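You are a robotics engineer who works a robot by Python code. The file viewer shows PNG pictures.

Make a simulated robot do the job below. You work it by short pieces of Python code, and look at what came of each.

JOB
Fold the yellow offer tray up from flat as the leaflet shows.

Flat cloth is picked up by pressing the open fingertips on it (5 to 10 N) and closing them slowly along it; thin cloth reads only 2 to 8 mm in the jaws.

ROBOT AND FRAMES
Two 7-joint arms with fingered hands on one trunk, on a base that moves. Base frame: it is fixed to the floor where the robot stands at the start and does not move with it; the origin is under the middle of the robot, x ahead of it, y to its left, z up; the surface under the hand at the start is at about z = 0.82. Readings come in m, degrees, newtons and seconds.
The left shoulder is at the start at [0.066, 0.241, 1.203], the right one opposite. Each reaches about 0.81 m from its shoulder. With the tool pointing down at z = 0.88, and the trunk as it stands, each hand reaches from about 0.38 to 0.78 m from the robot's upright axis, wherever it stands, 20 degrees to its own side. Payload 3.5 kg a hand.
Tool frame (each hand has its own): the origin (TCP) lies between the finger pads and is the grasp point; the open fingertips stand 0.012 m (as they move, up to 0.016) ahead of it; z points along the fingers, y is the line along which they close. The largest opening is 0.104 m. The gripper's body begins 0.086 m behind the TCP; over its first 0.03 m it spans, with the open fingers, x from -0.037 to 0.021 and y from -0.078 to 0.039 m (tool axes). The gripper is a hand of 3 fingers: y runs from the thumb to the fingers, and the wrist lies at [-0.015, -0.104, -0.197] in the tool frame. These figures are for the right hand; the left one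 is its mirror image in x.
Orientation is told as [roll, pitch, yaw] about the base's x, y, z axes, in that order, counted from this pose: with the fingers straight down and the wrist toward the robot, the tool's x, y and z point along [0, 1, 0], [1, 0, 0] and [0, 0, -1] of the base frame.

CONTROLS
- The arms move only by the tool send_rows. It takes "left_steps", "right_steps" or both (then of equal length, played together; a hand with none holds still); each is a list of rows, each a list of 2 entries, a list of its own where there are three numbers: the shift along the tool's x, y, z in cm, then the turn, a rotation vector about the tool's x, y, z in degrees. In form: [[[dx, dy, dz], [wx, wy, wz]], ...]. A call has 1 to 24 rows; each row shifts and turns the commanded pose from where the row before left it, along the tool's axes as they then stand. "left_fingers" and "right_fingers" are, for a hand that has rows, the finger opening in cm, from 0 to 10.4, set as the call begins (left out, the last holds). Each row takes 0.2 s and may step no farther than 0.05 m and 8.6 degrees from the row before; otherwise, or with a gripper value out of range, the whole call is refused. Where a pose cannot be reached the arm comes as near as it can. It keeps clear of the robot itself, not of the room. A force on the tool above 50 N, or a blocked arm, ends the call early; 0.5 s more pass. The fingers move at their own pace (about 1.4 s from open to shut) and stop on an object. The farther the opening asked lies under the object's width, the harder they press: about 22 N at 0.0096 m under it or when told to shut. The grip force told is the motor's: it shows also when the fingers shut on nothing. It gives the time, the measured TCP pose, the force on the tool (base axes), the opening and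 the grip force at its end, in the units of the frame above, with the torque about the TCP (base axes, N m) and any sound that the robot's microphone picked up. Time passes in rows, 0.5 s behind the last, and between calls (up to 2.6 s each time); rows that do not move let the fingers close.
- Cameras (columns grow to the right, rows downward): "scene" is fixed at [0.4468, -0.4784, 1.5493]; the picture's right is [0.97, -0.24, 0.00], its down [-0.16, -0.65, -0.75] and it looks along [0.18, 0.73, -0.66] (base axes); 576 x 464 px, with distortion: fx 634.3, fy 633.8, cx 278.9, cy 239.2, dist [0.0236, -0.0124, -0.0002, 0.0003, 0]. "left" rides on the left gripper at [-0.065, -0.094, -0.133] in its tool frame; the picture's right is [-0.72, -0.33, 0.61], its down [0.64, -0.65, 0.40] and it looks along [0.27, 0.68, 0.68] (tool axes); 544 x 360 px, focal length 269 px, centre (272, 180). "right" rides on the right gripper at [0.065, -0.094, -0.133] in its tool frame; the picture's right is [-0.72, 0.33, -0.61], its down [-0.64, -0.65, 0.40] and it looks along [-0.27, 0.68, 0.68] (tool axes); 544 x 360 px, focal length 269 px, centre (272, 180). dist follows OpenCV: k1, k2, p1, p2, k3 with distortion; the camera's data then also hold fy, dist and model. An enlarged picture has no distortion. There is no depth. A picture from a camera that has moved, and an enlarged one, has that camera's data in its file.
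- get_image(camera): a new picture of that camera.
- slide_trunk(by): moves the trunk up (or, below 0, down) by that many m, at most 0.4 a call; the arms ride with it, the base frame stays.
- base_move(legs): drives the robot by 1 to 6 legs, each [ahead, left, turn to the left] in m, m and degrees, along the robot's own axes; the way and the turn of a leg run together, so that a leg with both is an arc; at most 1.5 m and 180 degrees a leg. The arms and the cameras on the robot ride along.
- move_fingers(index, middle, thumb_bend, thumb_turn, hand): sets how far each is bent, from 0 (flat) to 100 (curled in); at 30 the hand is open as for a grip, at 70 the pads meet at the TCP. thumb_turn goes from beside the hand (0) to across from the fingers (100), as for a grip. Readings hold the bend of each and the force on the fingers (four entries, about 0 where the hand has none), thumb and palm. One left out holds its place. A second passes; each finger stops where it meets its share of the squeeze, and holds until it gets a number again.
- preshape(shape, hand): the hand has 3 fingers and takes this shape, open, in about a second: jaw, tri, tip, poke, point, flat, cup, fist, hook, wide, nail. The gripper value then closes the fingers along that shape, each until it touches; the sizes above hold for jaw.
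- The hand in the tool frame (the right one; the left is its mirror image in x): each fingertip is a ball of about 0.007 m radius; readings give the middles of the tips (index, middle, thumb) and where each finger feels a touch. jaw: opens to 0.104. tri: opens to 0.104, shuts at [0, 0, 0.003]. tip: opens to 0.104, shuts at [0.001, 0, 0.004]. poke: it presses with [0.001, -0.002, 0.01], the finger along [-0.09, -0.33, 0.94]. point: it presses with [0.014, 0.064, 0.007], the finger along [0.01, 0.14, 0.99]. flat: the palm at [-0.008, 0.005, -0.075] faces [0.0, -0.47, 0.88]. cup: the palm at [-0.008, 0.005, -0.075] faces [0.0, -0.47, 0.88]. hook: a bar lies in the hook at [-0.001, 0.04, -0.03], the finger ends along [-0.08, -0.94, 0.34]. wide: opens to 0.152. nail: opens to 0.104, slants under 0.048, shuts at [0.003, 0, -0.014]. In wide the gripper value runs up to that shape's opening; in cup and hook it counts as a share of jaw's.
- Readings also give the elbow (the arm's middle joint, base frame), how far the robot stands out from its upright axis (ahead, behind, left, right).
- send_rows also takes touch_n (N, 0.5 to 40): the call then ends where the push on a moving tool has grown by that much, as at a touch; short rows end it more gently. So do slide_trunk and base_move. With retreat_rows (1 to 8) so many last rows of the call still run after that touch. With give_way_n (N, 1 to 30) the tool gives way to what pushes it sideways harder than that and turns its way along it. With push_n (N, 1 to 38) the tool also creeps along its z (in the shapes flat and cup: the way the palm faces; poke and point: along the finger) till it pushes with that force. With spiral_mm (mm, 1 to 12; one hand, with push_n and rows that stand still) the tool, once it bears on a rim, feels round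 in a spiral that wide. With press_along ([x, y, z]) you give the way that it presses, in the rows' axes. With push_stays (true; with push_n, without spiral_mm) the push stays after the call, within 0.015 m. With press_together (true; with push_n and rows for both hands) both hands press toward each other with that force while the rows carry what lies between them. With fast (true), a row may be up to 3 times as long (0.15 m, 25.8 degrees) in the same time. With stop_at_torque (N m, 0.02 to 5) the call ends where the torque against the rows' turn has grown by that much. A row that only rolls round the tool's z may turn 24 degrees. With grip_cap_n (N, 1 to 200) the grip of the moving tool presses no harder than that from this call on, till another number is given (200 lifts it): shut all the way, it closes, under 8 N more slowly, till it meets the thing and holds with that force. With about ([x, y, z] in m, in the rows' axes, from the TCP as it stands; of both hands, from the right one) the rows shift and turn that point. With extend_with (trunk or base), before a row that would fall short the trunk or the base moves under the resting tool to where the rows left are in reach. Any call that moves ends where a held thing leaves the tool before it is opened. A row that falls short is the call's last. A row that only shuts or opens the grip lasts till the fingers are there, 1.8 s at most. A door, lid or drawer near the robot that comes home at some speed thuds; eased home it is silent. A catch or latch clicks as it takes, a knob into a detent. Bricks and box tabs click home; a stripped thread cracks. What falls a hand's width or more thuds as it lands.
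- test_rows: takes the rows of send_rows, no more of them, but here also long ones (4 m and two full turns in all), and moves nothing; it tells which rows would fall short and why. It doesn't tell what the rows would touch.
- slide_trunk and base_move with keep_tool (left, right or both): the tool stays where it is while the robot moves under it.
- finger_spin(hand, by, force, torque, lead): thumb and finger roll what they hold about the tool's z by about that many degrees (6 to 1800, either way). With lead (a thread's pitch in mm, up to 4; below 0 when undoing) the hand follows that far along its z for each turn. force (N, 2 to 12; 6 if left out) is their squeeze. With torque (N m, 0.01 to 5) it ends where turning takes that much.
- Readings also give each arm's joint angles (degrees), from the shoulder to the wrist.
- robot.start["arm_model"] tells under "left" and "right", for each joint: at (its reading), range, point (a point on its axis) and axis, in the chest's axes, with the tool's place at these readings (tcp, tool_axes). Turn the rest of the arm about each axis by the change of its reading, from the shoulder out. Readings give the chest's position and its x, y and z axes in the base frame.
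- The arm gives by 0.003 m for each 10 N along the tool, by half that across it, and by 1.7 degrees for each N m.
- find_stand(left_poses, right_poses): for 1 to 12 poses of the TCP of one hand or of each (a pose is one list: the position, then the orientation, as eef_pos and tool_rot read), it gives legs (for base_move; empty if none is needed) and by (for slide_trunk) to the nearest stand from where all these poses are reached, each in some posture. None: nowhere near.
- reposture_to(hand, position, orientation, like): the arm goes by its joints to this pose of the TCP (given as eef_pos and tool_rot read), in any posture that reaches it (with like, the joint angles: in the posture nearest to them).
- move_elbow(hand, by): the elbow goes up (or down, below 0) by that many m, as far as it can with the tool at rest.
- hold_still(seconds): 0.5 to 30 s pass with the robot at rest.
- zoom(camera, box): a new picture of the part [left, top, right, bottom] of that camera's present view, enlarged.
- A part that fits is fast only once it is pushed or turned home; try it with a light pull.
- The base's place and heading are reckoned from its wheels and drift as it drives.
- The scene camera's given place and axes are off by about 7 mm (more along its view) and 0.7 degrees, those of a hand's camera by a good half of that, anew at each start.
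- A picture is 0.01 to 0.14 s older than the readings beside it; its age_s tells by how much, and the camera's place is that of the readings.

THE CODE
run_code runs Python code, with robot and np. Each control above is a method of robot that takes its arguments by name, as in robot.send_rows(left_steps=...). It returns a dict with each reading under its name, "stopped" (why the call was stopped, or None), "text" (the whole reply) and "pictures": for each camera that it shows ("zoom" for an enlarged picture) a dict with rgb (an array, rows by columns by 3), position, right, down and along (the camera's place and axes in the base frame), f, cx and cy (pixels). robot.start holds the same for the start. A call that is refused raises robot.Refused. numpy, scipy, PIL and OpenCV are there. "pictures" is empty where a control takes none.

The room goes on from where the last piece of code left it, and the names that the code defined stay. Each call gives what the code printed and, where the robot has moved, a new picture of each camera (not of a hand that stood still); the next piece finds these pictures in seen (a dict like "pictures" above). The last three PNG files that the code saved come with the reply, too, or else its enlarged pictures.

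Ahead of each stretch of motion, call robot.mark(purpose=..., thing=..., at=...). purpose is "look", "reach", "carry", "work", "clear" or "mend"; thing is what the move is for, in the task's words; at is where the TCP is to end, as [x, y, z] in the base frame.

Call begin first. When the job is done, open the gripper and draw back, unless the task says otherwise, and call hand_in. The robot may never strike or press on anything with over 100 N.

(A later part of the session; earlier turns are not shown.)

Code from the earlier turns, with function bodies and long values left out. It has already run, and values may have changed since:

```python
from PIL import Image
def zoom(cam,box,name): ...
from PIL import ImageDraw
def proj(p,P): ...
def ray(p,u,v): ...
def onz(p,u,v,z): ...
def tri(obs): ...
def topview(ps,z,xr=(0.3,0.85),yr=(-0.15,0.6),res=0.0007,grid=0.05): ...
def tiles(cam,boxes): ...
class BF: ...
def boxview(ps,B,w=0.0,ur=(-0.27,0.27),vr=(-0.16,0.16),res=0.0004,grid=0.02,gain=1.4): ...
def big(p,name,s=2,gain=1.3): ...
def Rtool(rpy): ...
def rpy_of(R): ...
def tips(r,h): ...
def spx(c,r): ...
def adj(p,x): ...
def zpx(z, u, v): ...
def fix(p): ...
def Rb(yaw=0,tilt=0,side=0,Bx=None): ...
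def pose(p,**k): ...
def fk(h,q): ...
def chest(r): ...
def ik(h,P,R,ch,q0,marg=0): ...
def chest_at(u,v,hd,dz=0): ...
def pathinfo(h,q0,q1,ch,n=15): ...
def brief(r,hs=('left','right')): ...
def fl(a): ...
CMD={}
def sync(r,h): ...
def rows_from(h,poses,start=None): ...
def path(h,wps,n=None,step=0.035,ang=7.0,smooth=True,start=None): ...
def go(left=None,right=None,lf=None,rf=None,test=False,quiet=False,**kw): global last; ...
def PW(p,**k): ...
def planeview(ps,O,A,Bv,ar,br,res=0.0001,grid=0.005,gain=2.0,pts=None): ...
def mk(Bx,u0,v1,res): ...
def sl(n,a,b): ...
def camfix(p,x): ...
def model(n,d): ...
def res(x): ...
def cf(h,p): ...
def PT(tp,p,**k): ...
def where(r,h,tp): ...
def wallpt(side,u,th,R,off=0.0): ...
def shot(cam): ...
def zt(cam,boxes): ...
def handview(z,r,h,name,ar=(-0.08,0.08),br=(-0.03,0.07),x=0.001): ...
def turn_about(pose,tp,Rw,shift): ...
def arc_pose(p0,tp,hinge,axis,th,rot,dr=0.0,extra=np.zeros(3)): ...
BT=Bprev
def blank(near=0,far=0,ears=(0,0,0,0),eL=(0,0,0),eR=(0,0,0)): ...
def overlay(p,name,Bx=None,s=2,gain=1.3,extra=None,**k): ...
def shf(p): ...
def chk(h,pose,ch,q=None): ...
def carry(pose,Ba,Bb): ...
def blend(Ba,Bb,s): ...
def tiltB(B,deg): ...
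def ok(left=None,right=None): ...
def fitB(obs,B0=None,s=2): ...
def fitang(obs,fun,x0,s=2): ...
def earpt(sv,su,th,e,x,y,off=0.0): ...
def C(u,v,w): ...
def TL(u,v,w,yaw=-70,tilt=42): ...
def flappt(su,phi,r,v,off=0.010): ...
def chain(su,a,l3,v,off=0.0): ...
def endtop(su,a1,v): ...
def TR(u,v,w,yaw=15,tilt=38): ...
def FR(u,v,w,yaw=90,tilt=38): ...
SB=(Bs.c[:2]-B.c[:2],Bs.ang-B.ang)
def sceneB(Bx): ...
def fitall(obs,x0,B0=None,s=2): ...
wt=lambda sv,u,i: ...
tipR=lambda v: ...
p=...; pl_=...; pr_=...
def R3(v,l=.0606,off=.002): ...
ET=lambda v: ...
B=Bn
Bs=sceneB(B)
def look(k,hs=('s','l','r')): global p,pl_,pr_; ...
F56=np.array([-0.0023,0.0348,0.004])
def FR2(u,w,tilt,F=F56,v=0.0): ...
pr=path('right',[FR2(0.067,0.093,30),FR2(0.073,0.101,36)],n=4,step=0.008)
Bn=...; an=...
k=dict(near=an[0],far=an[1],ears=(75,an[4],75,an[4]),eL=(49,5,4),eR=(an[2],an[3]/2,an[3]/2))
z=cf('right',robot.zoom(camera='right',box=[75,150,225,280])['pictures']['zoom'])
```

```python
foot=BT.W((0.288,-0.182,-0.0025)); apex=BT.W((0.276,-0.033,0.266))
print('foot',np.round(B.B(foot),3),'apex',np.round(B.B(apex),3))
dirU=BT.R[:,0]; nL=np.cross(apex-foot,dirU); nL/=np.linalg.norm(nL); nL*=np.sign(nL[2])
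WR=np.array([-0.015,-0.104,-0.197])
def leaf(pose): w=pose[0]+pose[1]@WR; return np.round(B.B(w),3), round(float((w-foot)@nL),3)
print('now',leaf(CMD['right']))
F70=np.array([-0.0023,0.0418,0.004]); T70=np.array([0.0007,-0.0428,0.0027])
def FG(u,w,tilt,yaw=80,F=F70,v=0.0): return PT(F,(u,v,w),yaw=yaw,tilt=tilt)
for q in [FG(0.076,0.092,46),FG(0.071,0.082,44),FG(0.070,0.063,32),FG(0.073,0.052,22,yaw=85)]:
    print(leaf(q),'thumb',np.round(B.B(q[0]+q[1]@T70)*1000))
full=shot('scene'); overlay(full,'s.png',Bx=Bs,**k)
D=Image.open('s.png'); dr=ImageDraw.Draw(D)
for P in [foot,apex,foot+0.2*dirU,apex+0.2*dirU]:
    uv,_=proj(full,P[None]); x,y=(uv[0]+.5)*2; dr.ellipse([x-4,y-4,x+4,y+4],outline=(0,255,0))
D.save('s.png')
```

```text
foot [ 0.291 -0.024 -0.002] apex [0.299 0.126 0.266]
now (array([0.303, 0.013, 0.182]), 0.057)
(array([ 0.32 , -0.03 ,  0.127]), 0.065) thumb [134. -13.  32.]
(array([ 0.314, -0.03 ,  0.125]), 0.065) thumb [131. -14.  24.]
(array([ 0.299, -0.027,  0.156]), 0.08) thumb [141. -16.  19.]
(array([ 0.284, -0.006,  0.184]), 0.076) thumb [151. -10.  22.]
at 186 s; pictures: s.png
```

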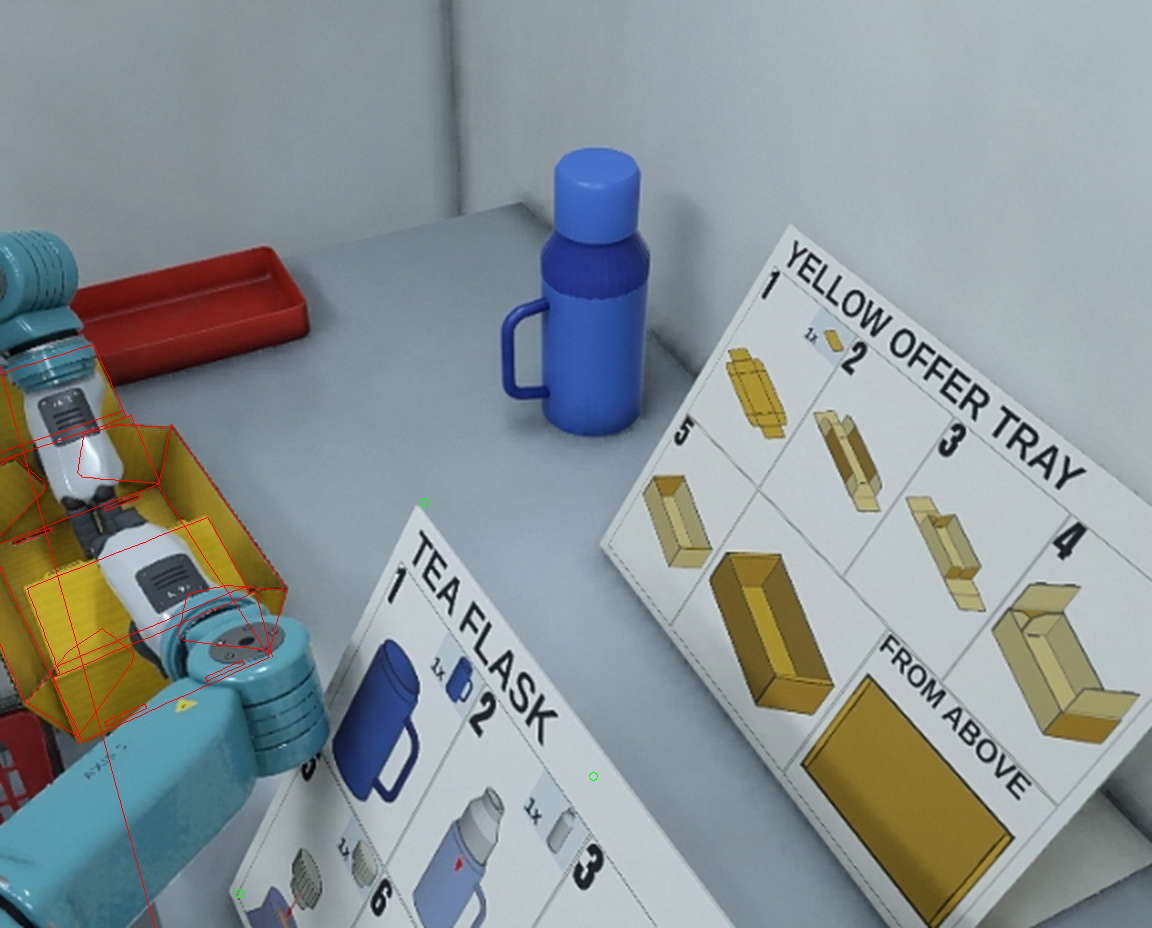

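```python
a=path('right',[FG(0.073,0.093,46,yaw=76)],n=4)
b=path('right',[FG(0.081,0.091,46,yaw=76)],n=3,start=a[-1])
print([leaf(q)[1] for q in a+b])
if ok(right=a+b):
    r=go(right=a+b,rf=7.0)
    look(dict(near=68,far=68,ears=(75,105,75,105),eL=(49,5,4),eR=(90,70,0)))
```

```text
[0.063, 0.069, 0.075, 0.081, 0.08, 0.08, 0.079]
t 187.6 stopped: None
left tcp [-52.9   3.3  12.6] rot [0.4, -0.5, -71.3] F(box) [-0.1  0.1 26.8] w 0.0487 g 0.1 jaw ff [12.6, 0.6, 0.1, 0.0, 13.2, 0.0]
   tips [[-21.9, -3.2, 8.5], [-21.8, 13.2, 9.7], [-85.4, 4.4, 9.8]] q [31.0, 31.0, -31.0, 104.0, 66.0, -78.0, -43.0] elb [-0.35 -0.18  0.15]
right tcp [110.4 -11.2  61.3] rot [-0.3, -45.7, 96.6] F(box) [-0.1  0.6  2.6] w 0.0707 g 0.0 wide ff [1.8, 0.5, 0.0, 0.1, 0.0, 0.0]
   tips [[78.3, -8.9, 88.5], [81.4, 6.6, 88.4], [137.1, -17.9, 28.7]] q [52.0, 38.0, -71.0, 82.0, -29.0, 45.0, 76.0] elb [ 0.44 -0.29  0.21]
   | left_touch: [[-0.0103, 0.0329, 0.0116], [0.0067, 0.0296, 0.0122], [-0.004, -0.0355, 0.0112]]
   | right_touch: [[0.0079, 0.0444, 0.0103], [-0.0072, 0.0422, 0.0119], -]
   | right joints allow a turn about the tool's z of: [210.0, -250.0]
   | stops so far: 1
at 188 s; pictures: scene, right, s.png, l.png, r.png
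```

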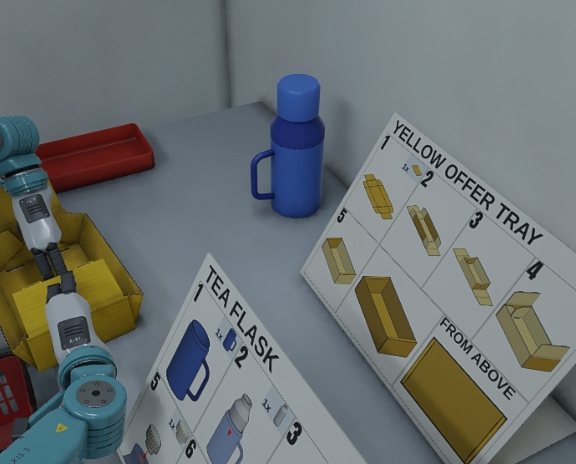

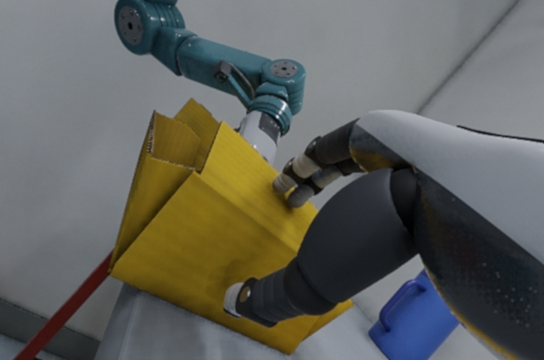

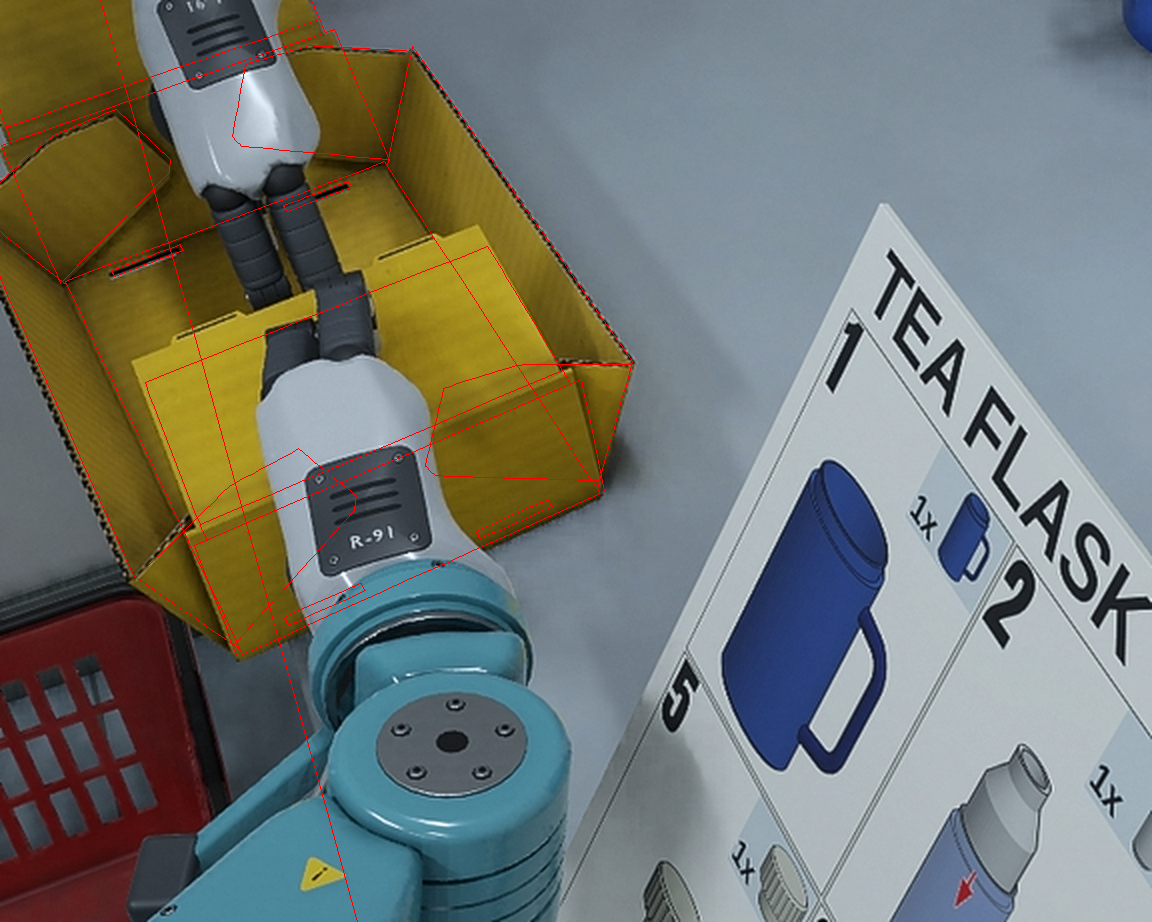

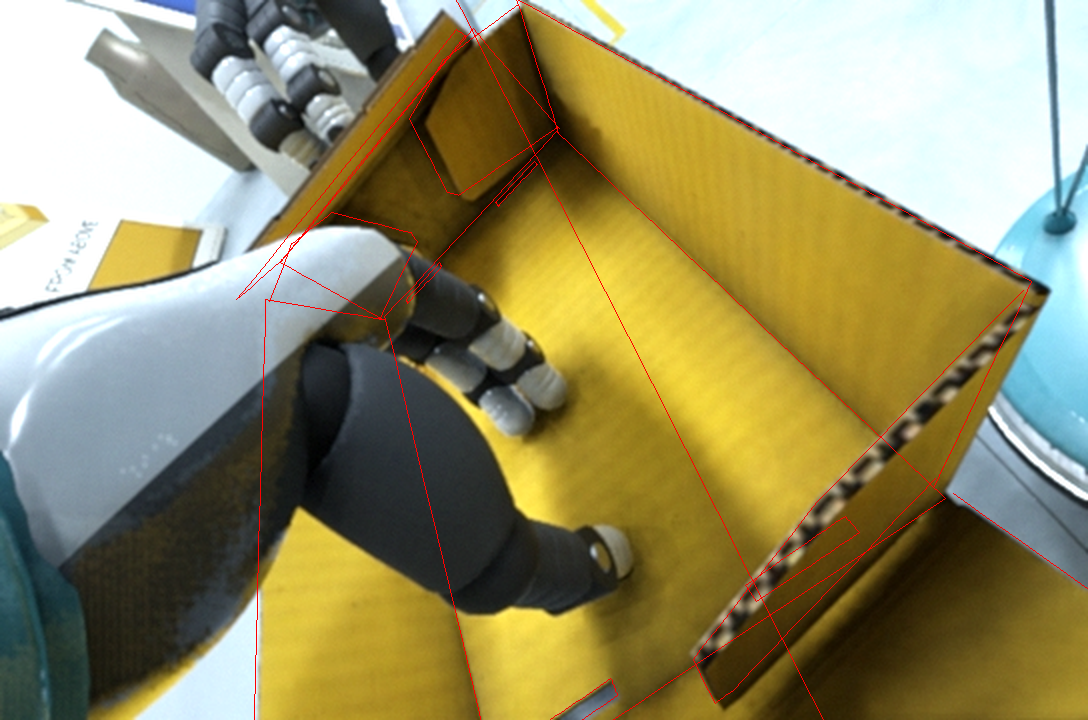

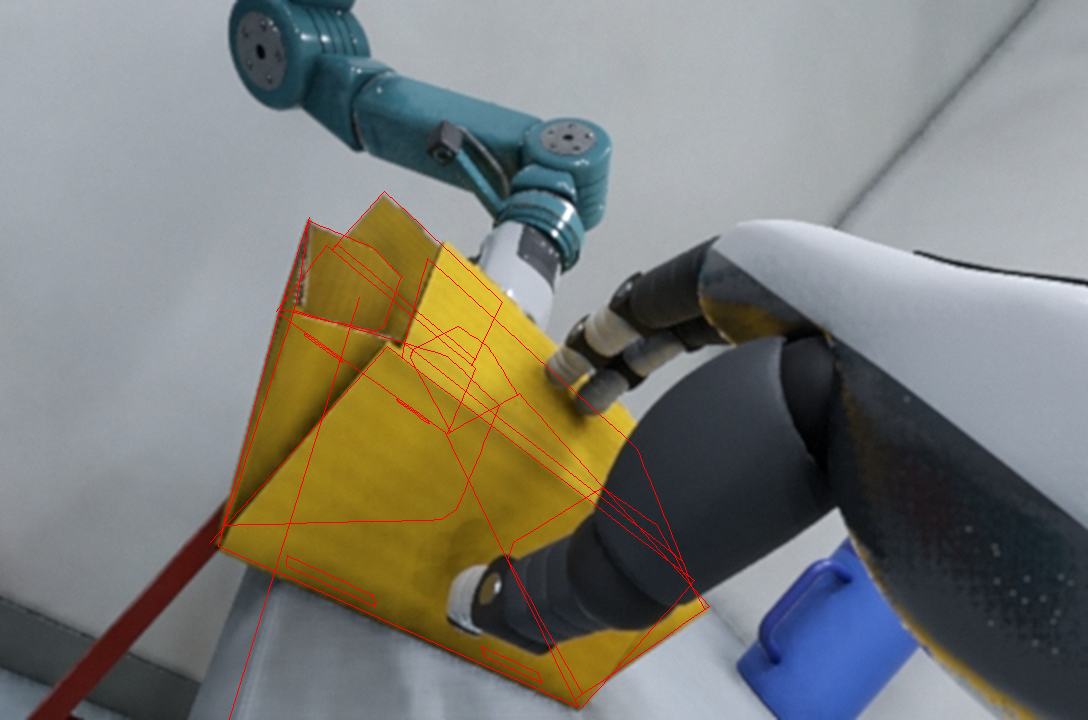

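```python
hov=PW((0.060,0.012,0.098),yaw=0,tilt=-6)
pr=path('right',[FG(0.086,0.122,34,yaw=74),FG(0.080,0.160,16,yaw=66),PW((0.098,0.0,0.150),yaw=38,tilt=5),PW((0.070,0.008,0.120),yaw=12,tilt=-3),hov],n=15)
for P_,R_ in pr: print(np.round(B.B(P_+R_@F70)*1000),np.round(B.B(P_+R_@T70)*1000),leaf((P_,R_))[1],np.round(B.B(P_+R_@np.array([.065,-.094,-.133]))*1000))
if ok(right=pr):
    robot.mark(purpose='reach',thing='both long walls (hold them upright)',at=[float(x) for x in B.W((0.058,0,0.04))])
    r=go(right=pr,quiet=True)
    if not r['stopped']:
        r=last=robot.move_fingers(index=5,middle=5,thumb_bend=10,hand='right')
    brief(r); print(r['right_fingertips'],r['right_bend'])
    look(dict(near=68,far=68,ears=(75,75,75,75),eL=(49,5,4),eR=(51,32,3)))
```

```text
[ 85.  -0. 109.] [149. -20.  57.] 0.105 [ 253. -115.  129.]
[ 86.   0. 125.] [154. -23.  81.] 0.129 [ 247. -118.  167.]
[ 83.   0. 144.] [154. -28. 107.] 0.158 [ 234. -123.  206.]
[ 81.  -1. 158.] [154. -33. 130.] 0.183 [ 218. -128.  240.]
[ 80.   1. 159.] [153. -37. 138.] 0.199 [ 201. -132.  256.]
[ 80.   9. 157.] [148. -38. 140.] 0.21 [ 183. -134.  262.]
[ 79.  18. 155.] [142. -37. 141.] 0.218 [ 161. -132.  266.]
[ 76.  27. 153.] [134. -35. 143.] 0.224 [ 139. -128.  271.]
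[ 74.  34. 150.] [125. -34. 143.] 0.23 [ 115. -124.  274.]
[ 72.  38. 146.] [115. -35. 142.] 0.234 [  93. -118.  275.]
[ 69.  42. 138.] [103. -35. 137.] 0.235 [  70. -112.  272.]
[ 66.  46. 127.] [ 92. -35. 129.] 0.233 [  48. -103.  266.]
[ 64.  49. 116.] [ 80. -34. 121.] 0.229 [ 28. -93. 259.]
[ 63.  51. 104.] [ 69. -33. 112.] 0.223 [ 10. -81. 251.]
[62. 53. 90.] [ 59. -31. 100.] 0.215 [ -5. -68. 240.]
t 192.8 stopped: None
left tcp [-52.7   3.5  12.8] rot [0.5, -0.3, -71.2] F(box) [ 2.2  0.3 27.9] w 0.0485 g 0.1 jaw ff [5.5, 4.5, 0.0, 0.1, 17.6, 0.1]
   tips [[-21.7, -2.9, 8.6], [-22.0, 14.0, 8.5], [-85.2, 4.6, 10.1]] q [31.0, 32.0, -31.0, 104.0, 65.0, -79.0, -43.0] elb [-0.35 -0.18  0.15]
right tcp [59.3 10.5 93.1] rot [-0.6, 5.8, 20.3] F(box) [ 0.1  0.2 -0.5] w 0.1419 g 0.1 fingers ff [0.0, 0.1, 0.1, 0.0, 0.0, 0.1]
   tips [[49.6, 92.9, 95.0], [69.9, 95.3, 90.9], [62.9, -62.6, 105.5]] q [131.0, -12.0, -143.0, 103.0, 72.0, -32.0, 114.0] elb [ 0.21 -0.17  0.52]
   | left_mean force: [0.61, -0.77, 26.65]
   | left_touch: [[-0.0103, 0.0324, 0.0115], [0.0067, 0.0297, 0.0125], [-0.0041, -0.0358, 0.0116]]
   | right_mean force: [0.35, -0.21, 0.26]
   | stops so far: 1
[[0.0093, 0.0819, -0.0103], [-0.011, 0.0846, -0.0063], [-0.0034, -0.0739, -0.0049]] [13.0, 15.0, 10.0, 99.0]
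at 193 s; pictures: scene, right, s.png, l.png, r.png
```

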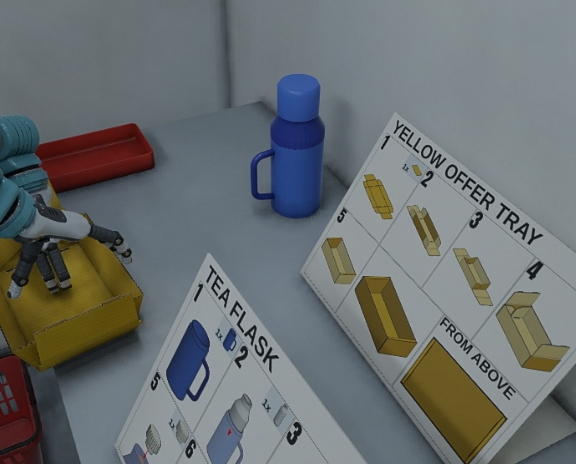

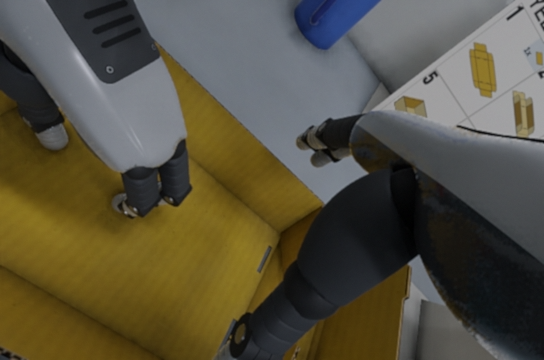

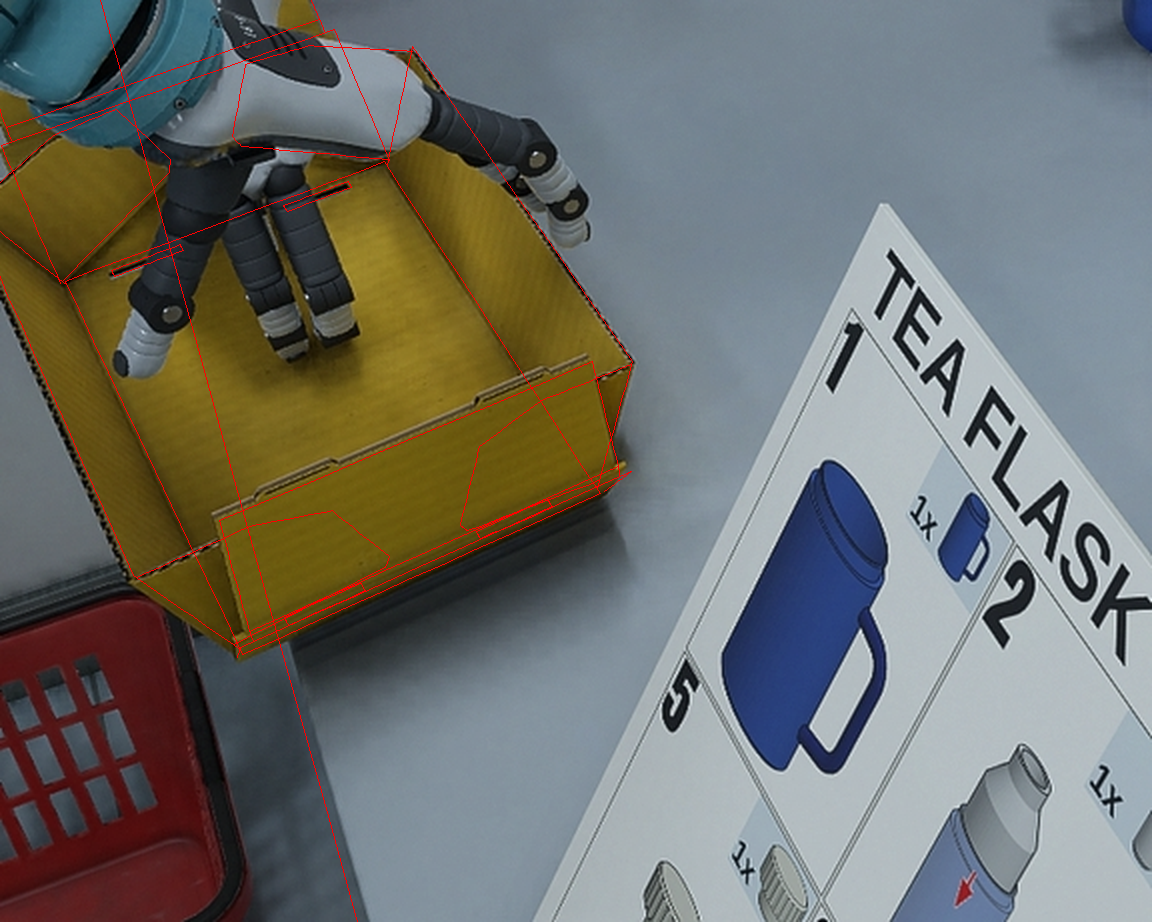

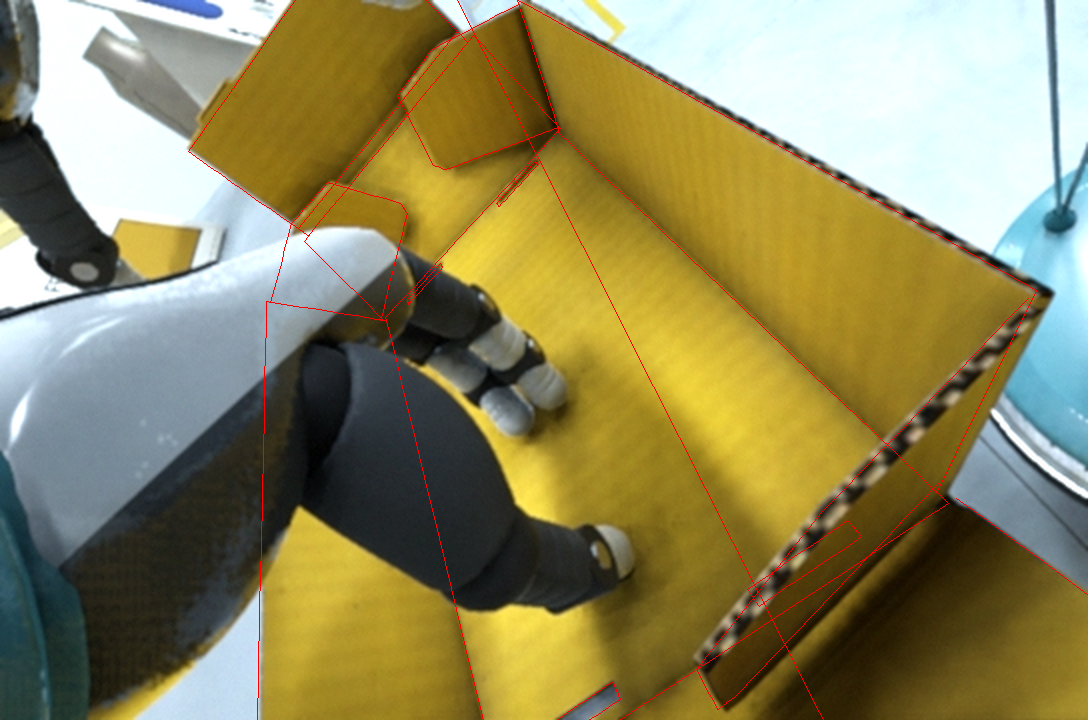

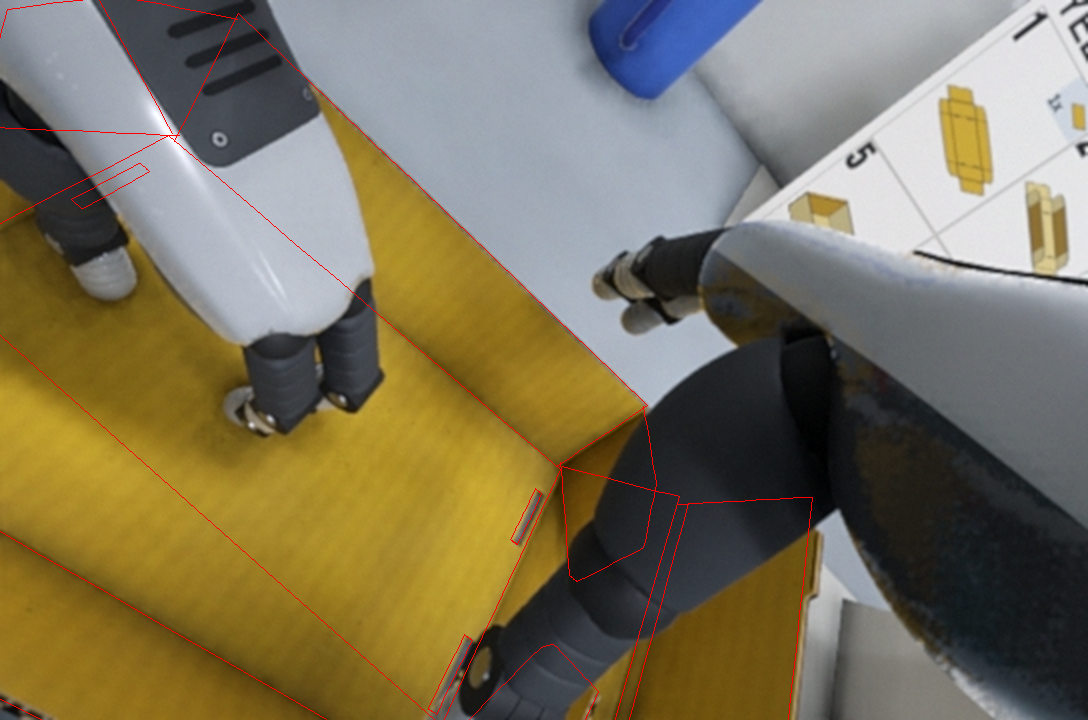

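```python
g=robot.get_image(camera='scene'); print([k_ for k_ in g.keys()]); 
print(g.get('right_fingertips'),g.get('right_bend'))
z=cf('scene',robot.zoom(camera='scene',box=[0,195,140,310])['pictures']['zoom'])
rr=g if 'right_fingertips' in g else last
Rt=Rtool(rr['right_tool_rot']); O=np.array(rr['right_eef_pos'])+np.r_[SB[0],0]; ft=np.array(rr['right_fingertips'])
planeview([z],O+Rt[:,0]*-0.011,Rt[:,1],-Rt[:,2],(0.03,0.12),(-0.01,0.09),res=0.00012,pts=[(f[1],-f[2]) for f in ft]).save('h1.png')
planeview([z],O+Rt[:,0]*-0.003,Rt[:,1],-Rt[:,2],(-0.10,-0.01),(-0.01,0.09),res=0.00012,pts=[(f[1],-f[2]) for f in ft]).save('h2.png')
```

```text
['stopped', 'text', 'taken', 'pictures']
None None
at 193 s; pictures: h1.png, h2.png
```

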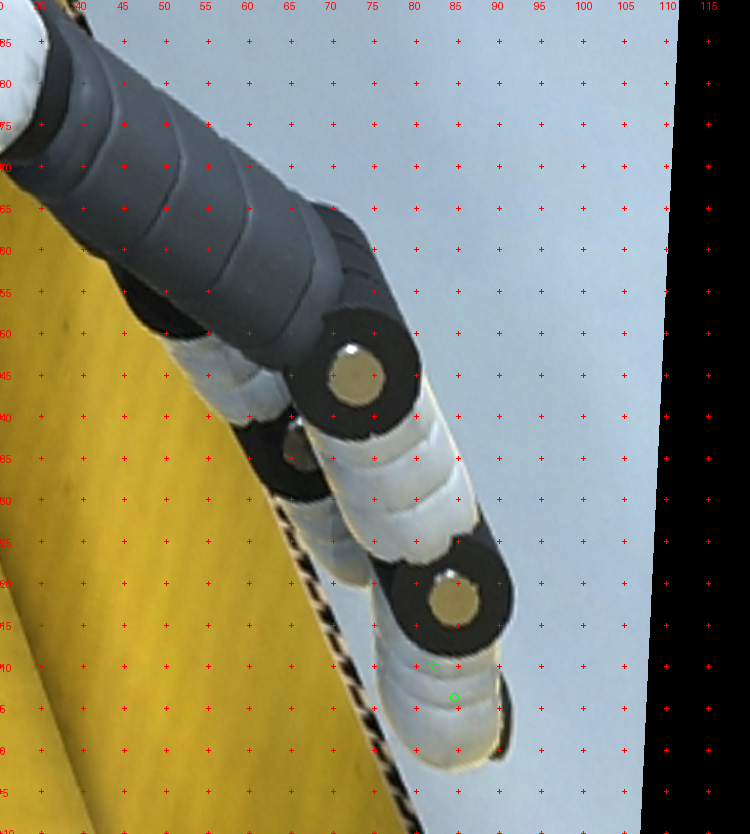

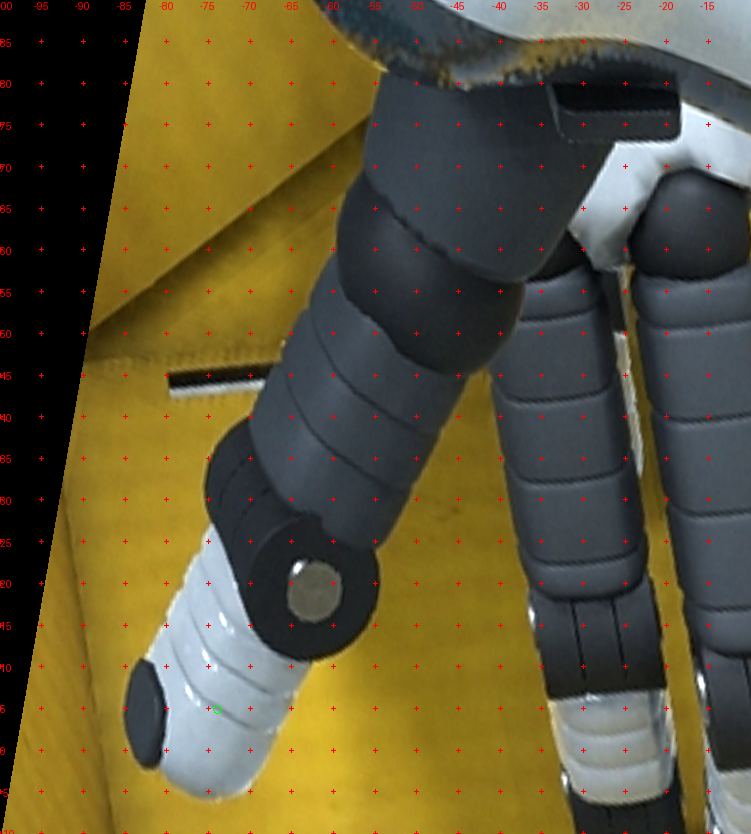

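```python
r=last=robot.move_fingers(index=3,middle=3,thumb_bend=0,hand='right')
brief(r,('right',)); print(r['right_fingertips'],r['right_bend'])
z=cf('scene',robot.zoom(camera='scene',box=[0,195,150,310])['pictures']['zoom'])
Rt=Rtool(r['right_tool_rot']); O=np.array(r['right_eef_pos'])+np.r_[SB[0],0]; ft=np.array(r['right_fingertips'])
planeview([z],O+Rt[:,0]*-0.011,Rt[:,1],-Rt[:,2],(0.03,0.12),(-0.01,0.09),res=0.00012,pts=[(f[1],-f[2]) for f in ft]).save('h1.png')
planeview([z],O+Rt[:,0]*-0.003,Rt[:,1],-Rt[:,2],(-0.10,-0.01),(-0.01,0.09),res=0.00012,pts=[(f[1],-f[2]) for f in ft]).save('h2.png')
```

```text
t 194.0 stopped: None
right tcp [59.2 10.4 93. ] rot [-0.6, 5.8, 20.3] F(box) [-1.  -0.6 -0.1] w 0.1574 g 0.1 fingers ff [0.1, 0.1, 0.0, 0.1, 0.0, 0.1]
   tips [[47.4, 104.4, 104.1], [69.3, 113.5, 96.9], [63.9, -66.8, 109.1]] q [131.0, -12.0, -143.0, 103.0, 72.0, -32.0, 114.0] elb [ 0.21 -0.17  0.52]
   | left_mean force: [0.51, -1.21, 27.06]
   | left_touch: [[-0.0102, 0.033, 0.0125], [0.006, 0.0299, 0.0117], [-0.0033, -0.0354, 0.0126]]
   | right_mean force: [-0.17, -0.15, 0.09]
   | stops so far: 1
[[0.0112, 0.0924, -0.0207], [-0.0107, 0.1021, -0.0142], [-0.0045, -0.0784, -0.0082]] [3.0, 3.0, 5.0, 100.0]
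at 194 s; pictures: scene, right, h1.png, h2.png
```

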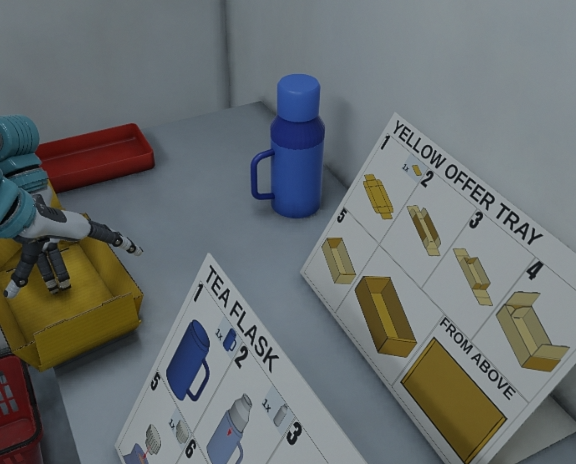

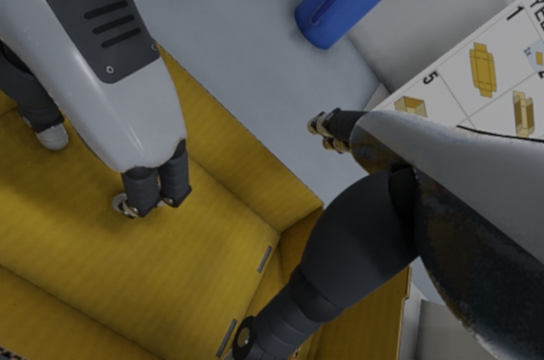

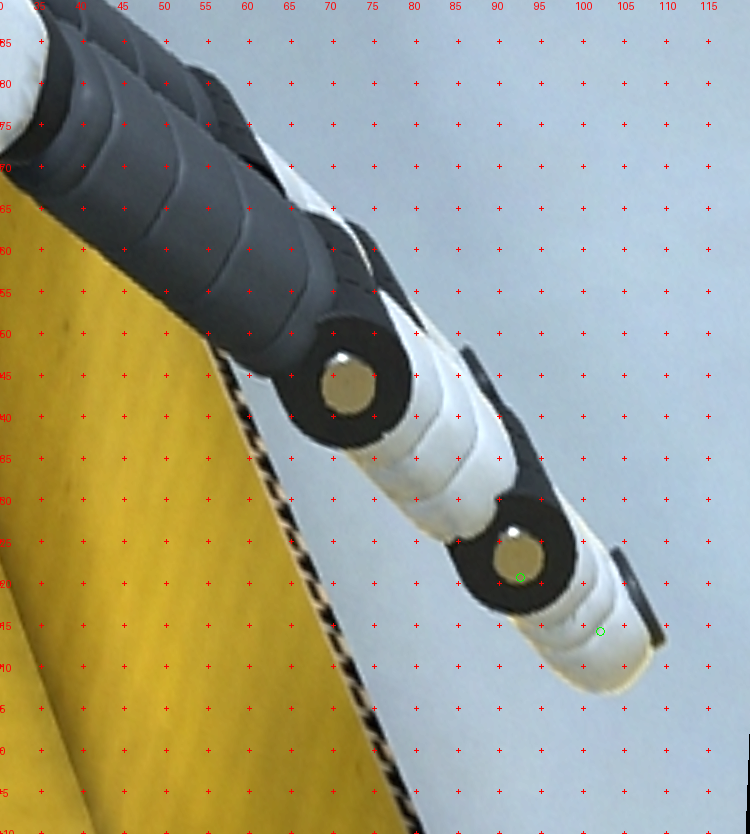

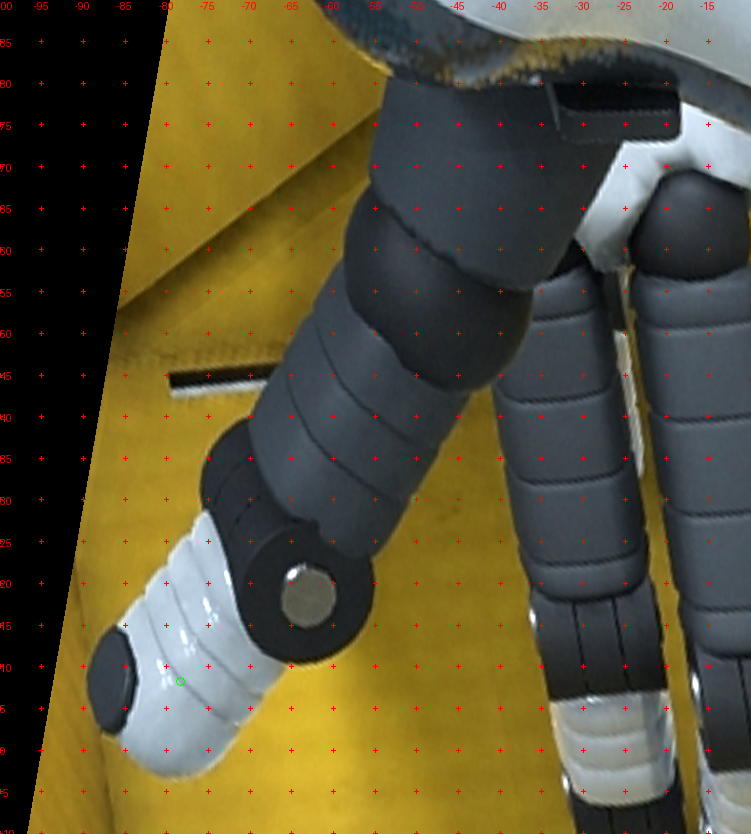

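```python
MB=np.array([-0.0107,0.1021,-0.0142]); TT=np.array([-0.0045,-0.0784,-0.0082]); IB=np.array([0.0112,0.0924,-0.0207])
def MP(v,w,tilt,u=0.068,side=12): return PT(MB,(u,v,w),yaw=0,tilt=tilt,side=side)
sync(last,'right')
a=path('right',[MP(0.113,0.072,-9),MP(0.111,0.058,-9)],n=4,step=0.012)
b=path('right',[MP(0.104,0.058,-9),MP(0.091,0.061,-8),MP(0.0795,0.0625,-7)],n=4,start=a[-1],step=0.012)
for P_,R_ in a+b: print([np.round(B.B(P_+R_@t)*1000).tolist() for t in (MB,IB,TT)])
if ok(right=a+b+[MP(0.0795,0.0625,-1)]):
    robot.mark(purpose='work',thing='hold both long walls upright',at=[float(x) for x in MP(0.09,0.062,-2)[0]])
    r=go(right=a+b)
    look(dict(near=68,far=92,ears=(75,75,85,85),eL=(49,5,4),eR=(51,32,3)))
```

```text
[[68.0, 114.0, 88.0], [47.0, 105.0, 97.0], [62.0, -66.0, 104.0]]
[[68.0, 113.0, 77.0], [47.0, 105.0, 88.0], [61.0, -66.0, 99.0]]
[[68.0, 112.0, 67.0], [48.0, 105.0, 80.0], [61.0, -67.0, 91.0]]
[[68.0, 111.0, 58.0], [48.0, 103.0, 70.0], [61.0, -68.0, 82.0]]
[[68.0, 103.0, 58.0], [48.0, 95.0, 70.0], [61.0, -76.0, 82.0]]
[[68.0, 95.0, 60.0], [48.0, 87.0, 72.0], [61.0, -84.0, 82.0]]
[[68.0, 87.0, 62.0], [48.0, 79.0, 74.0], [61.0, -92.0, 81.0]]
[[68.0, 80.0, 62.0], [48.0, 71.0, 75.0], [61.0, -100.0, 80.0]]
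t 196.1 stopped: None
left tcp [-52.4   3.2  12.5] rot [0.6, -0.1, -71.4] F(box) [ 2.2 -0.5 25.7] w 0.0488 g 0.1 jaw ff [2.0, 8.1, 0.1, 0.0, 16.0, 0.0]
   tips [[-21.8, -4.0, 9.3], [-20.7, 13.2, 8.9], [-84.9, 4.4, 9.9]] q [31.0, 31.0, -31.0, 104.0, 65.0, -79.0, -43.0] elb [-0.35 -0.18  0.15]
right tcp [ 55.7 -23.   64.9] rot [12.3, 7.2, 19.9] F(box) [ 0.2 -0.9  0. ] w 0.1573 g 0.1 fingers ff [0.0, 0.1, 0.0, 0.0, 0.0, 0.0]
   tips [[49.4, 71.5, 75.8], [69.8, 79.1, 63.2], [61.5, -100.0, 81.7]] q [111.0, 10.0, -128.0, 111.0, 49.0, -47.0, 117.0] elb [ 0.33 -0.15  0.43]
   | left_touch: [[-0.0101, 0.0336, 0.0112], [0.0069, 0.0297, 0.012], [-0.0046, -0.0358, 0.0109]]
   | right joints allow a turn about the tool's z of: [140.0, -360.0]
   | stops so far: 1
at 196 s; pictures: scene, right, s.png, l.png, r.png
```

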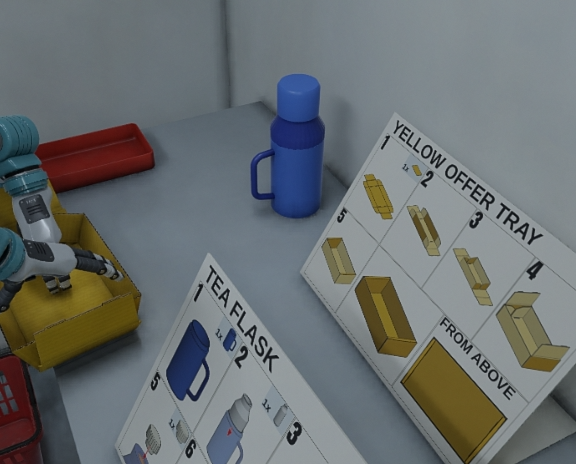

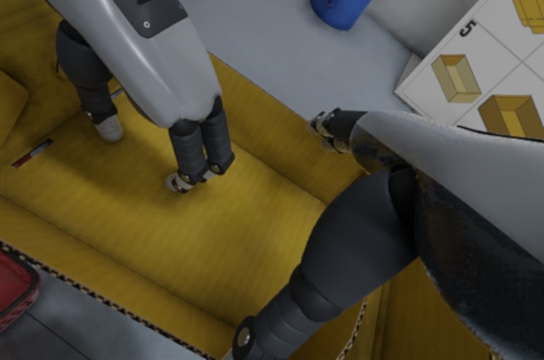

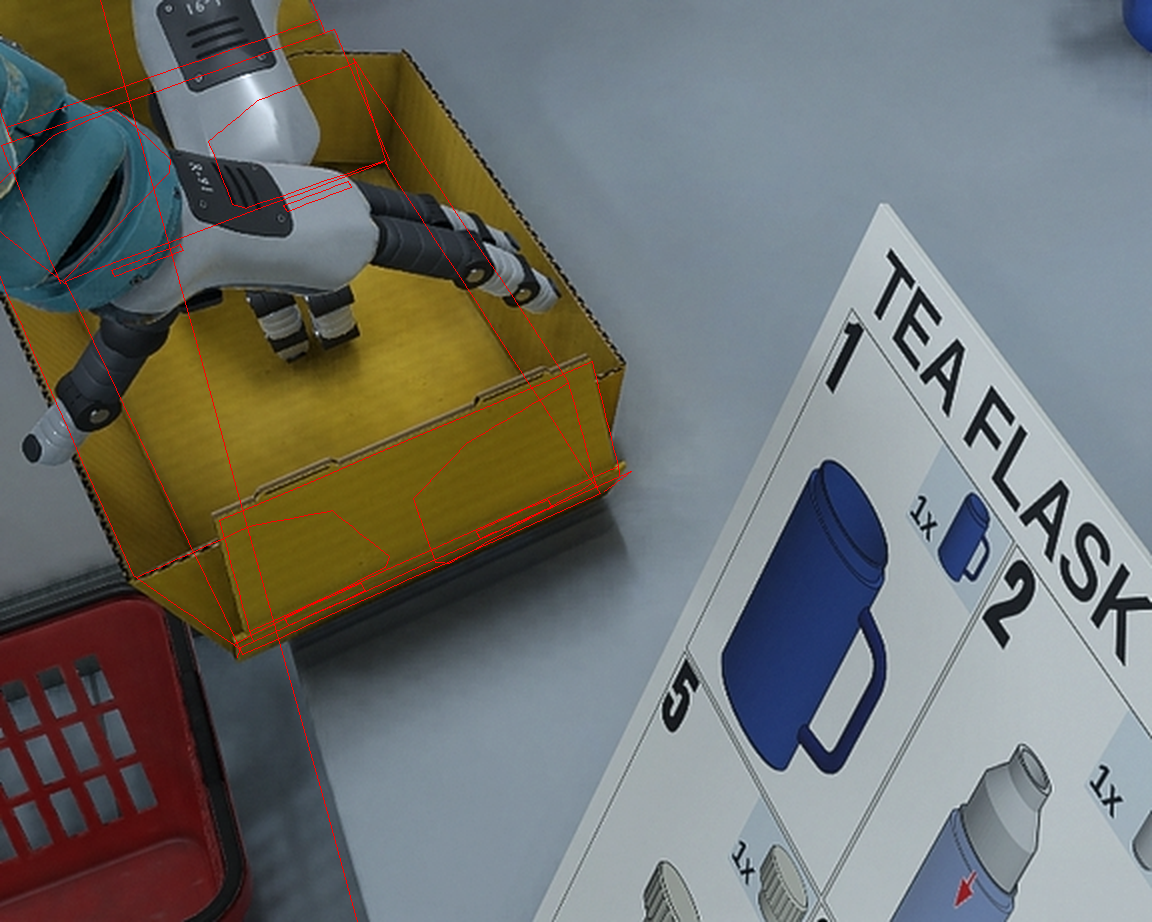

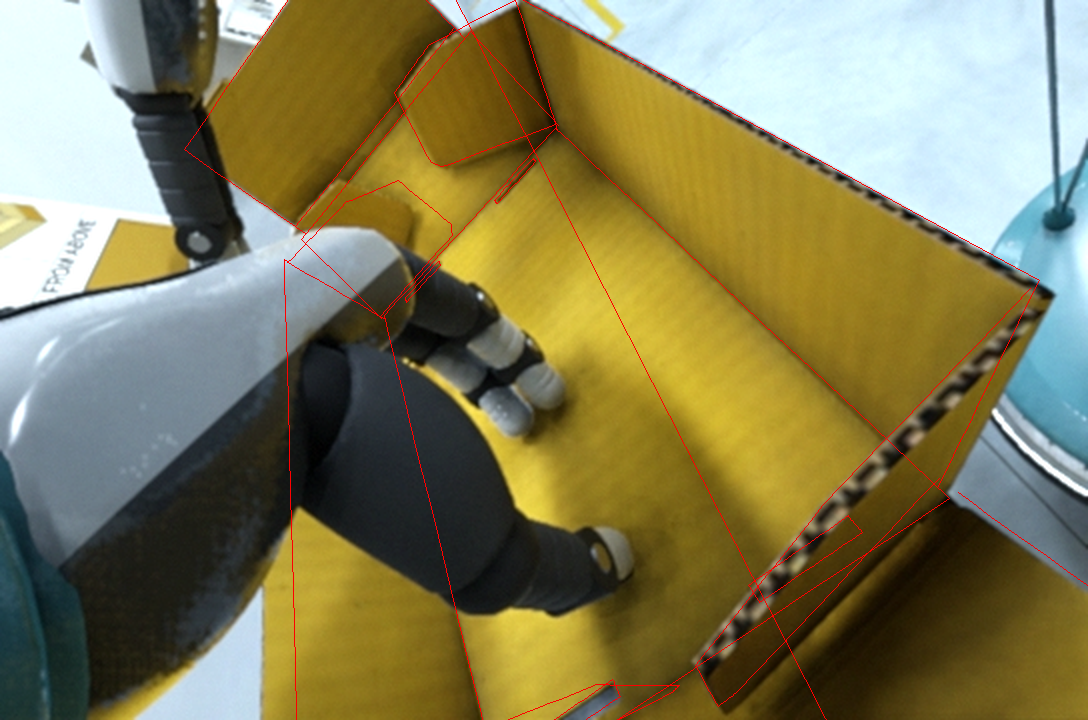

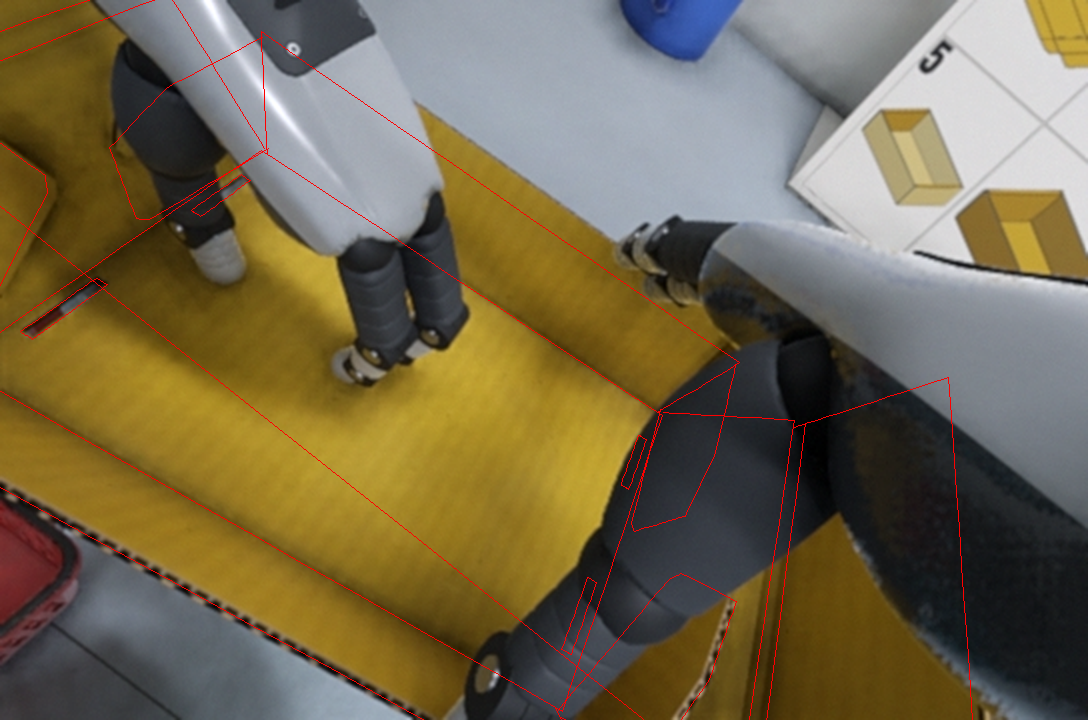

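```python
z=cf('scene',robot.zoom(camera='scene',box=[80,240,160,320])['pictures']['zoom'])
I=overlay(z,None,Bx=Bs,near=68,far=72,ears=(75,75,75,75),eL=(49,5,4),eR=(51,32,3)); dr=ImageDraw.Draw(I)
for t in tips(last,'right'):
    uv,zz=proj(z,(t+np.r_[SB[0],0])[None]); x,y=(uv[0]+.5)*2; rr=0.0075*z['f']/zz[0]*2; dr.ellipse([x-rr,y-rr,x+rr,y+rr],outline=(0,255,0))
I.save('s.png')
z=cf('right',robot.zoom(camera='right',box=[270,80,400,190])['pictures']['zoom'])
I=overlay(z,None,near=68,far=72,ears=(75,75,75,75),eL=(49,5,4),eR=(51,32,3),gain=1.8); dr=ImageDraw.Draw(I)
for t in tips(last,'right'):
    uv,zz=proj(z,t[None]); x,y=(uv[0]+.5)*2; rr=0.0075*z['f']/zz[0]*2; dr.ellipse([x-rr,y-rr,x+rr,y+rr],outline=(0,255,0))
I.save('r.png')
print(last['text'])
```

```text
t: 196.1
left_eef_pos: [0.2693, 0.329, 0.8352]
left_tool_rot: [0.6, -0.1, -71.4]
left_contact_force: [0.3, -2.2, 25.7]
left_still pressing with: 27
left_wrist_torque: [0.23, 0.1, -0.01]
left_gripper_width: 0.0488
left_grasp_force: 0.1
left_shape: jaw
left_bend: [52.0, 52.0, 50.0, 100.0]
left_finger forces: [2.0, 8.1, 0.1, 0.0, 16.0, 0.0]
left_fingertips: [[-0.0064, 0.0308, 0.0032], [0.0108, 0.0314, 0.0038], [0.0003, -0.0325, 0.0025]]
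left_touch: [[-0.0101, 0.0336, 0.0112], [0.0069, 0.0297, 0.012], [-0.0046, -0.0358, 0.0109]]
left_joint angles: [31.3, 31.4, -31.4, 104.0, 65.1, -78.8, -42.8]
left_elbow: [0.0005, 0.5445, 0.9709]
right_eef_pos: [0.2818, 0.2185, 0.8876]
right_tool_rot: [12.3, 7.2, 19.9]
right_contact_force: [-0.8, -0.5, 0.0]
right_wrist_torque: [-0.04, 0.01, -0.03]
right_gripper_width: 0.1573
right_grasp_force: 0.1
right_shape: fingers
right_bend: [3.0, 4.0, 5.0, 100.0]
right_finger forces: [0.0, 0.1, 0.0, 0.0, 0.0, 0.0]
right_fingertips: [[0.0112, 0.0924, -0.0207], [-0.0111, 0.1016, -0.0138], [-0.0045, -0.0784, -0.0082]]
right_joint angles: [110.9, 9.7, -127.8, 111.4, 49.3, -46.6, 117.3]
right_elbow: [0.2603, -0.0812, 1.2551]
right joints allow a turn about the tool's z of: [140.0, -360.0]
trunk travel left (down, up): [-0.302, 0.452]
robot x, y, heading: [-0.138, 0.1344, 8.0]
stands out: [0.542, 0.24, 0.46, 0.338]
chest position: [-0.0949, 0.1397, 1.2071]
chest axes: [[0.9823, 0.1391, -0.1251], [-0.1401, 0.9901, 0.0006], [0.124, 0.0169, 0.9921]]
stops so far: 1
at 196 s; pictures: s.png, r.png
```

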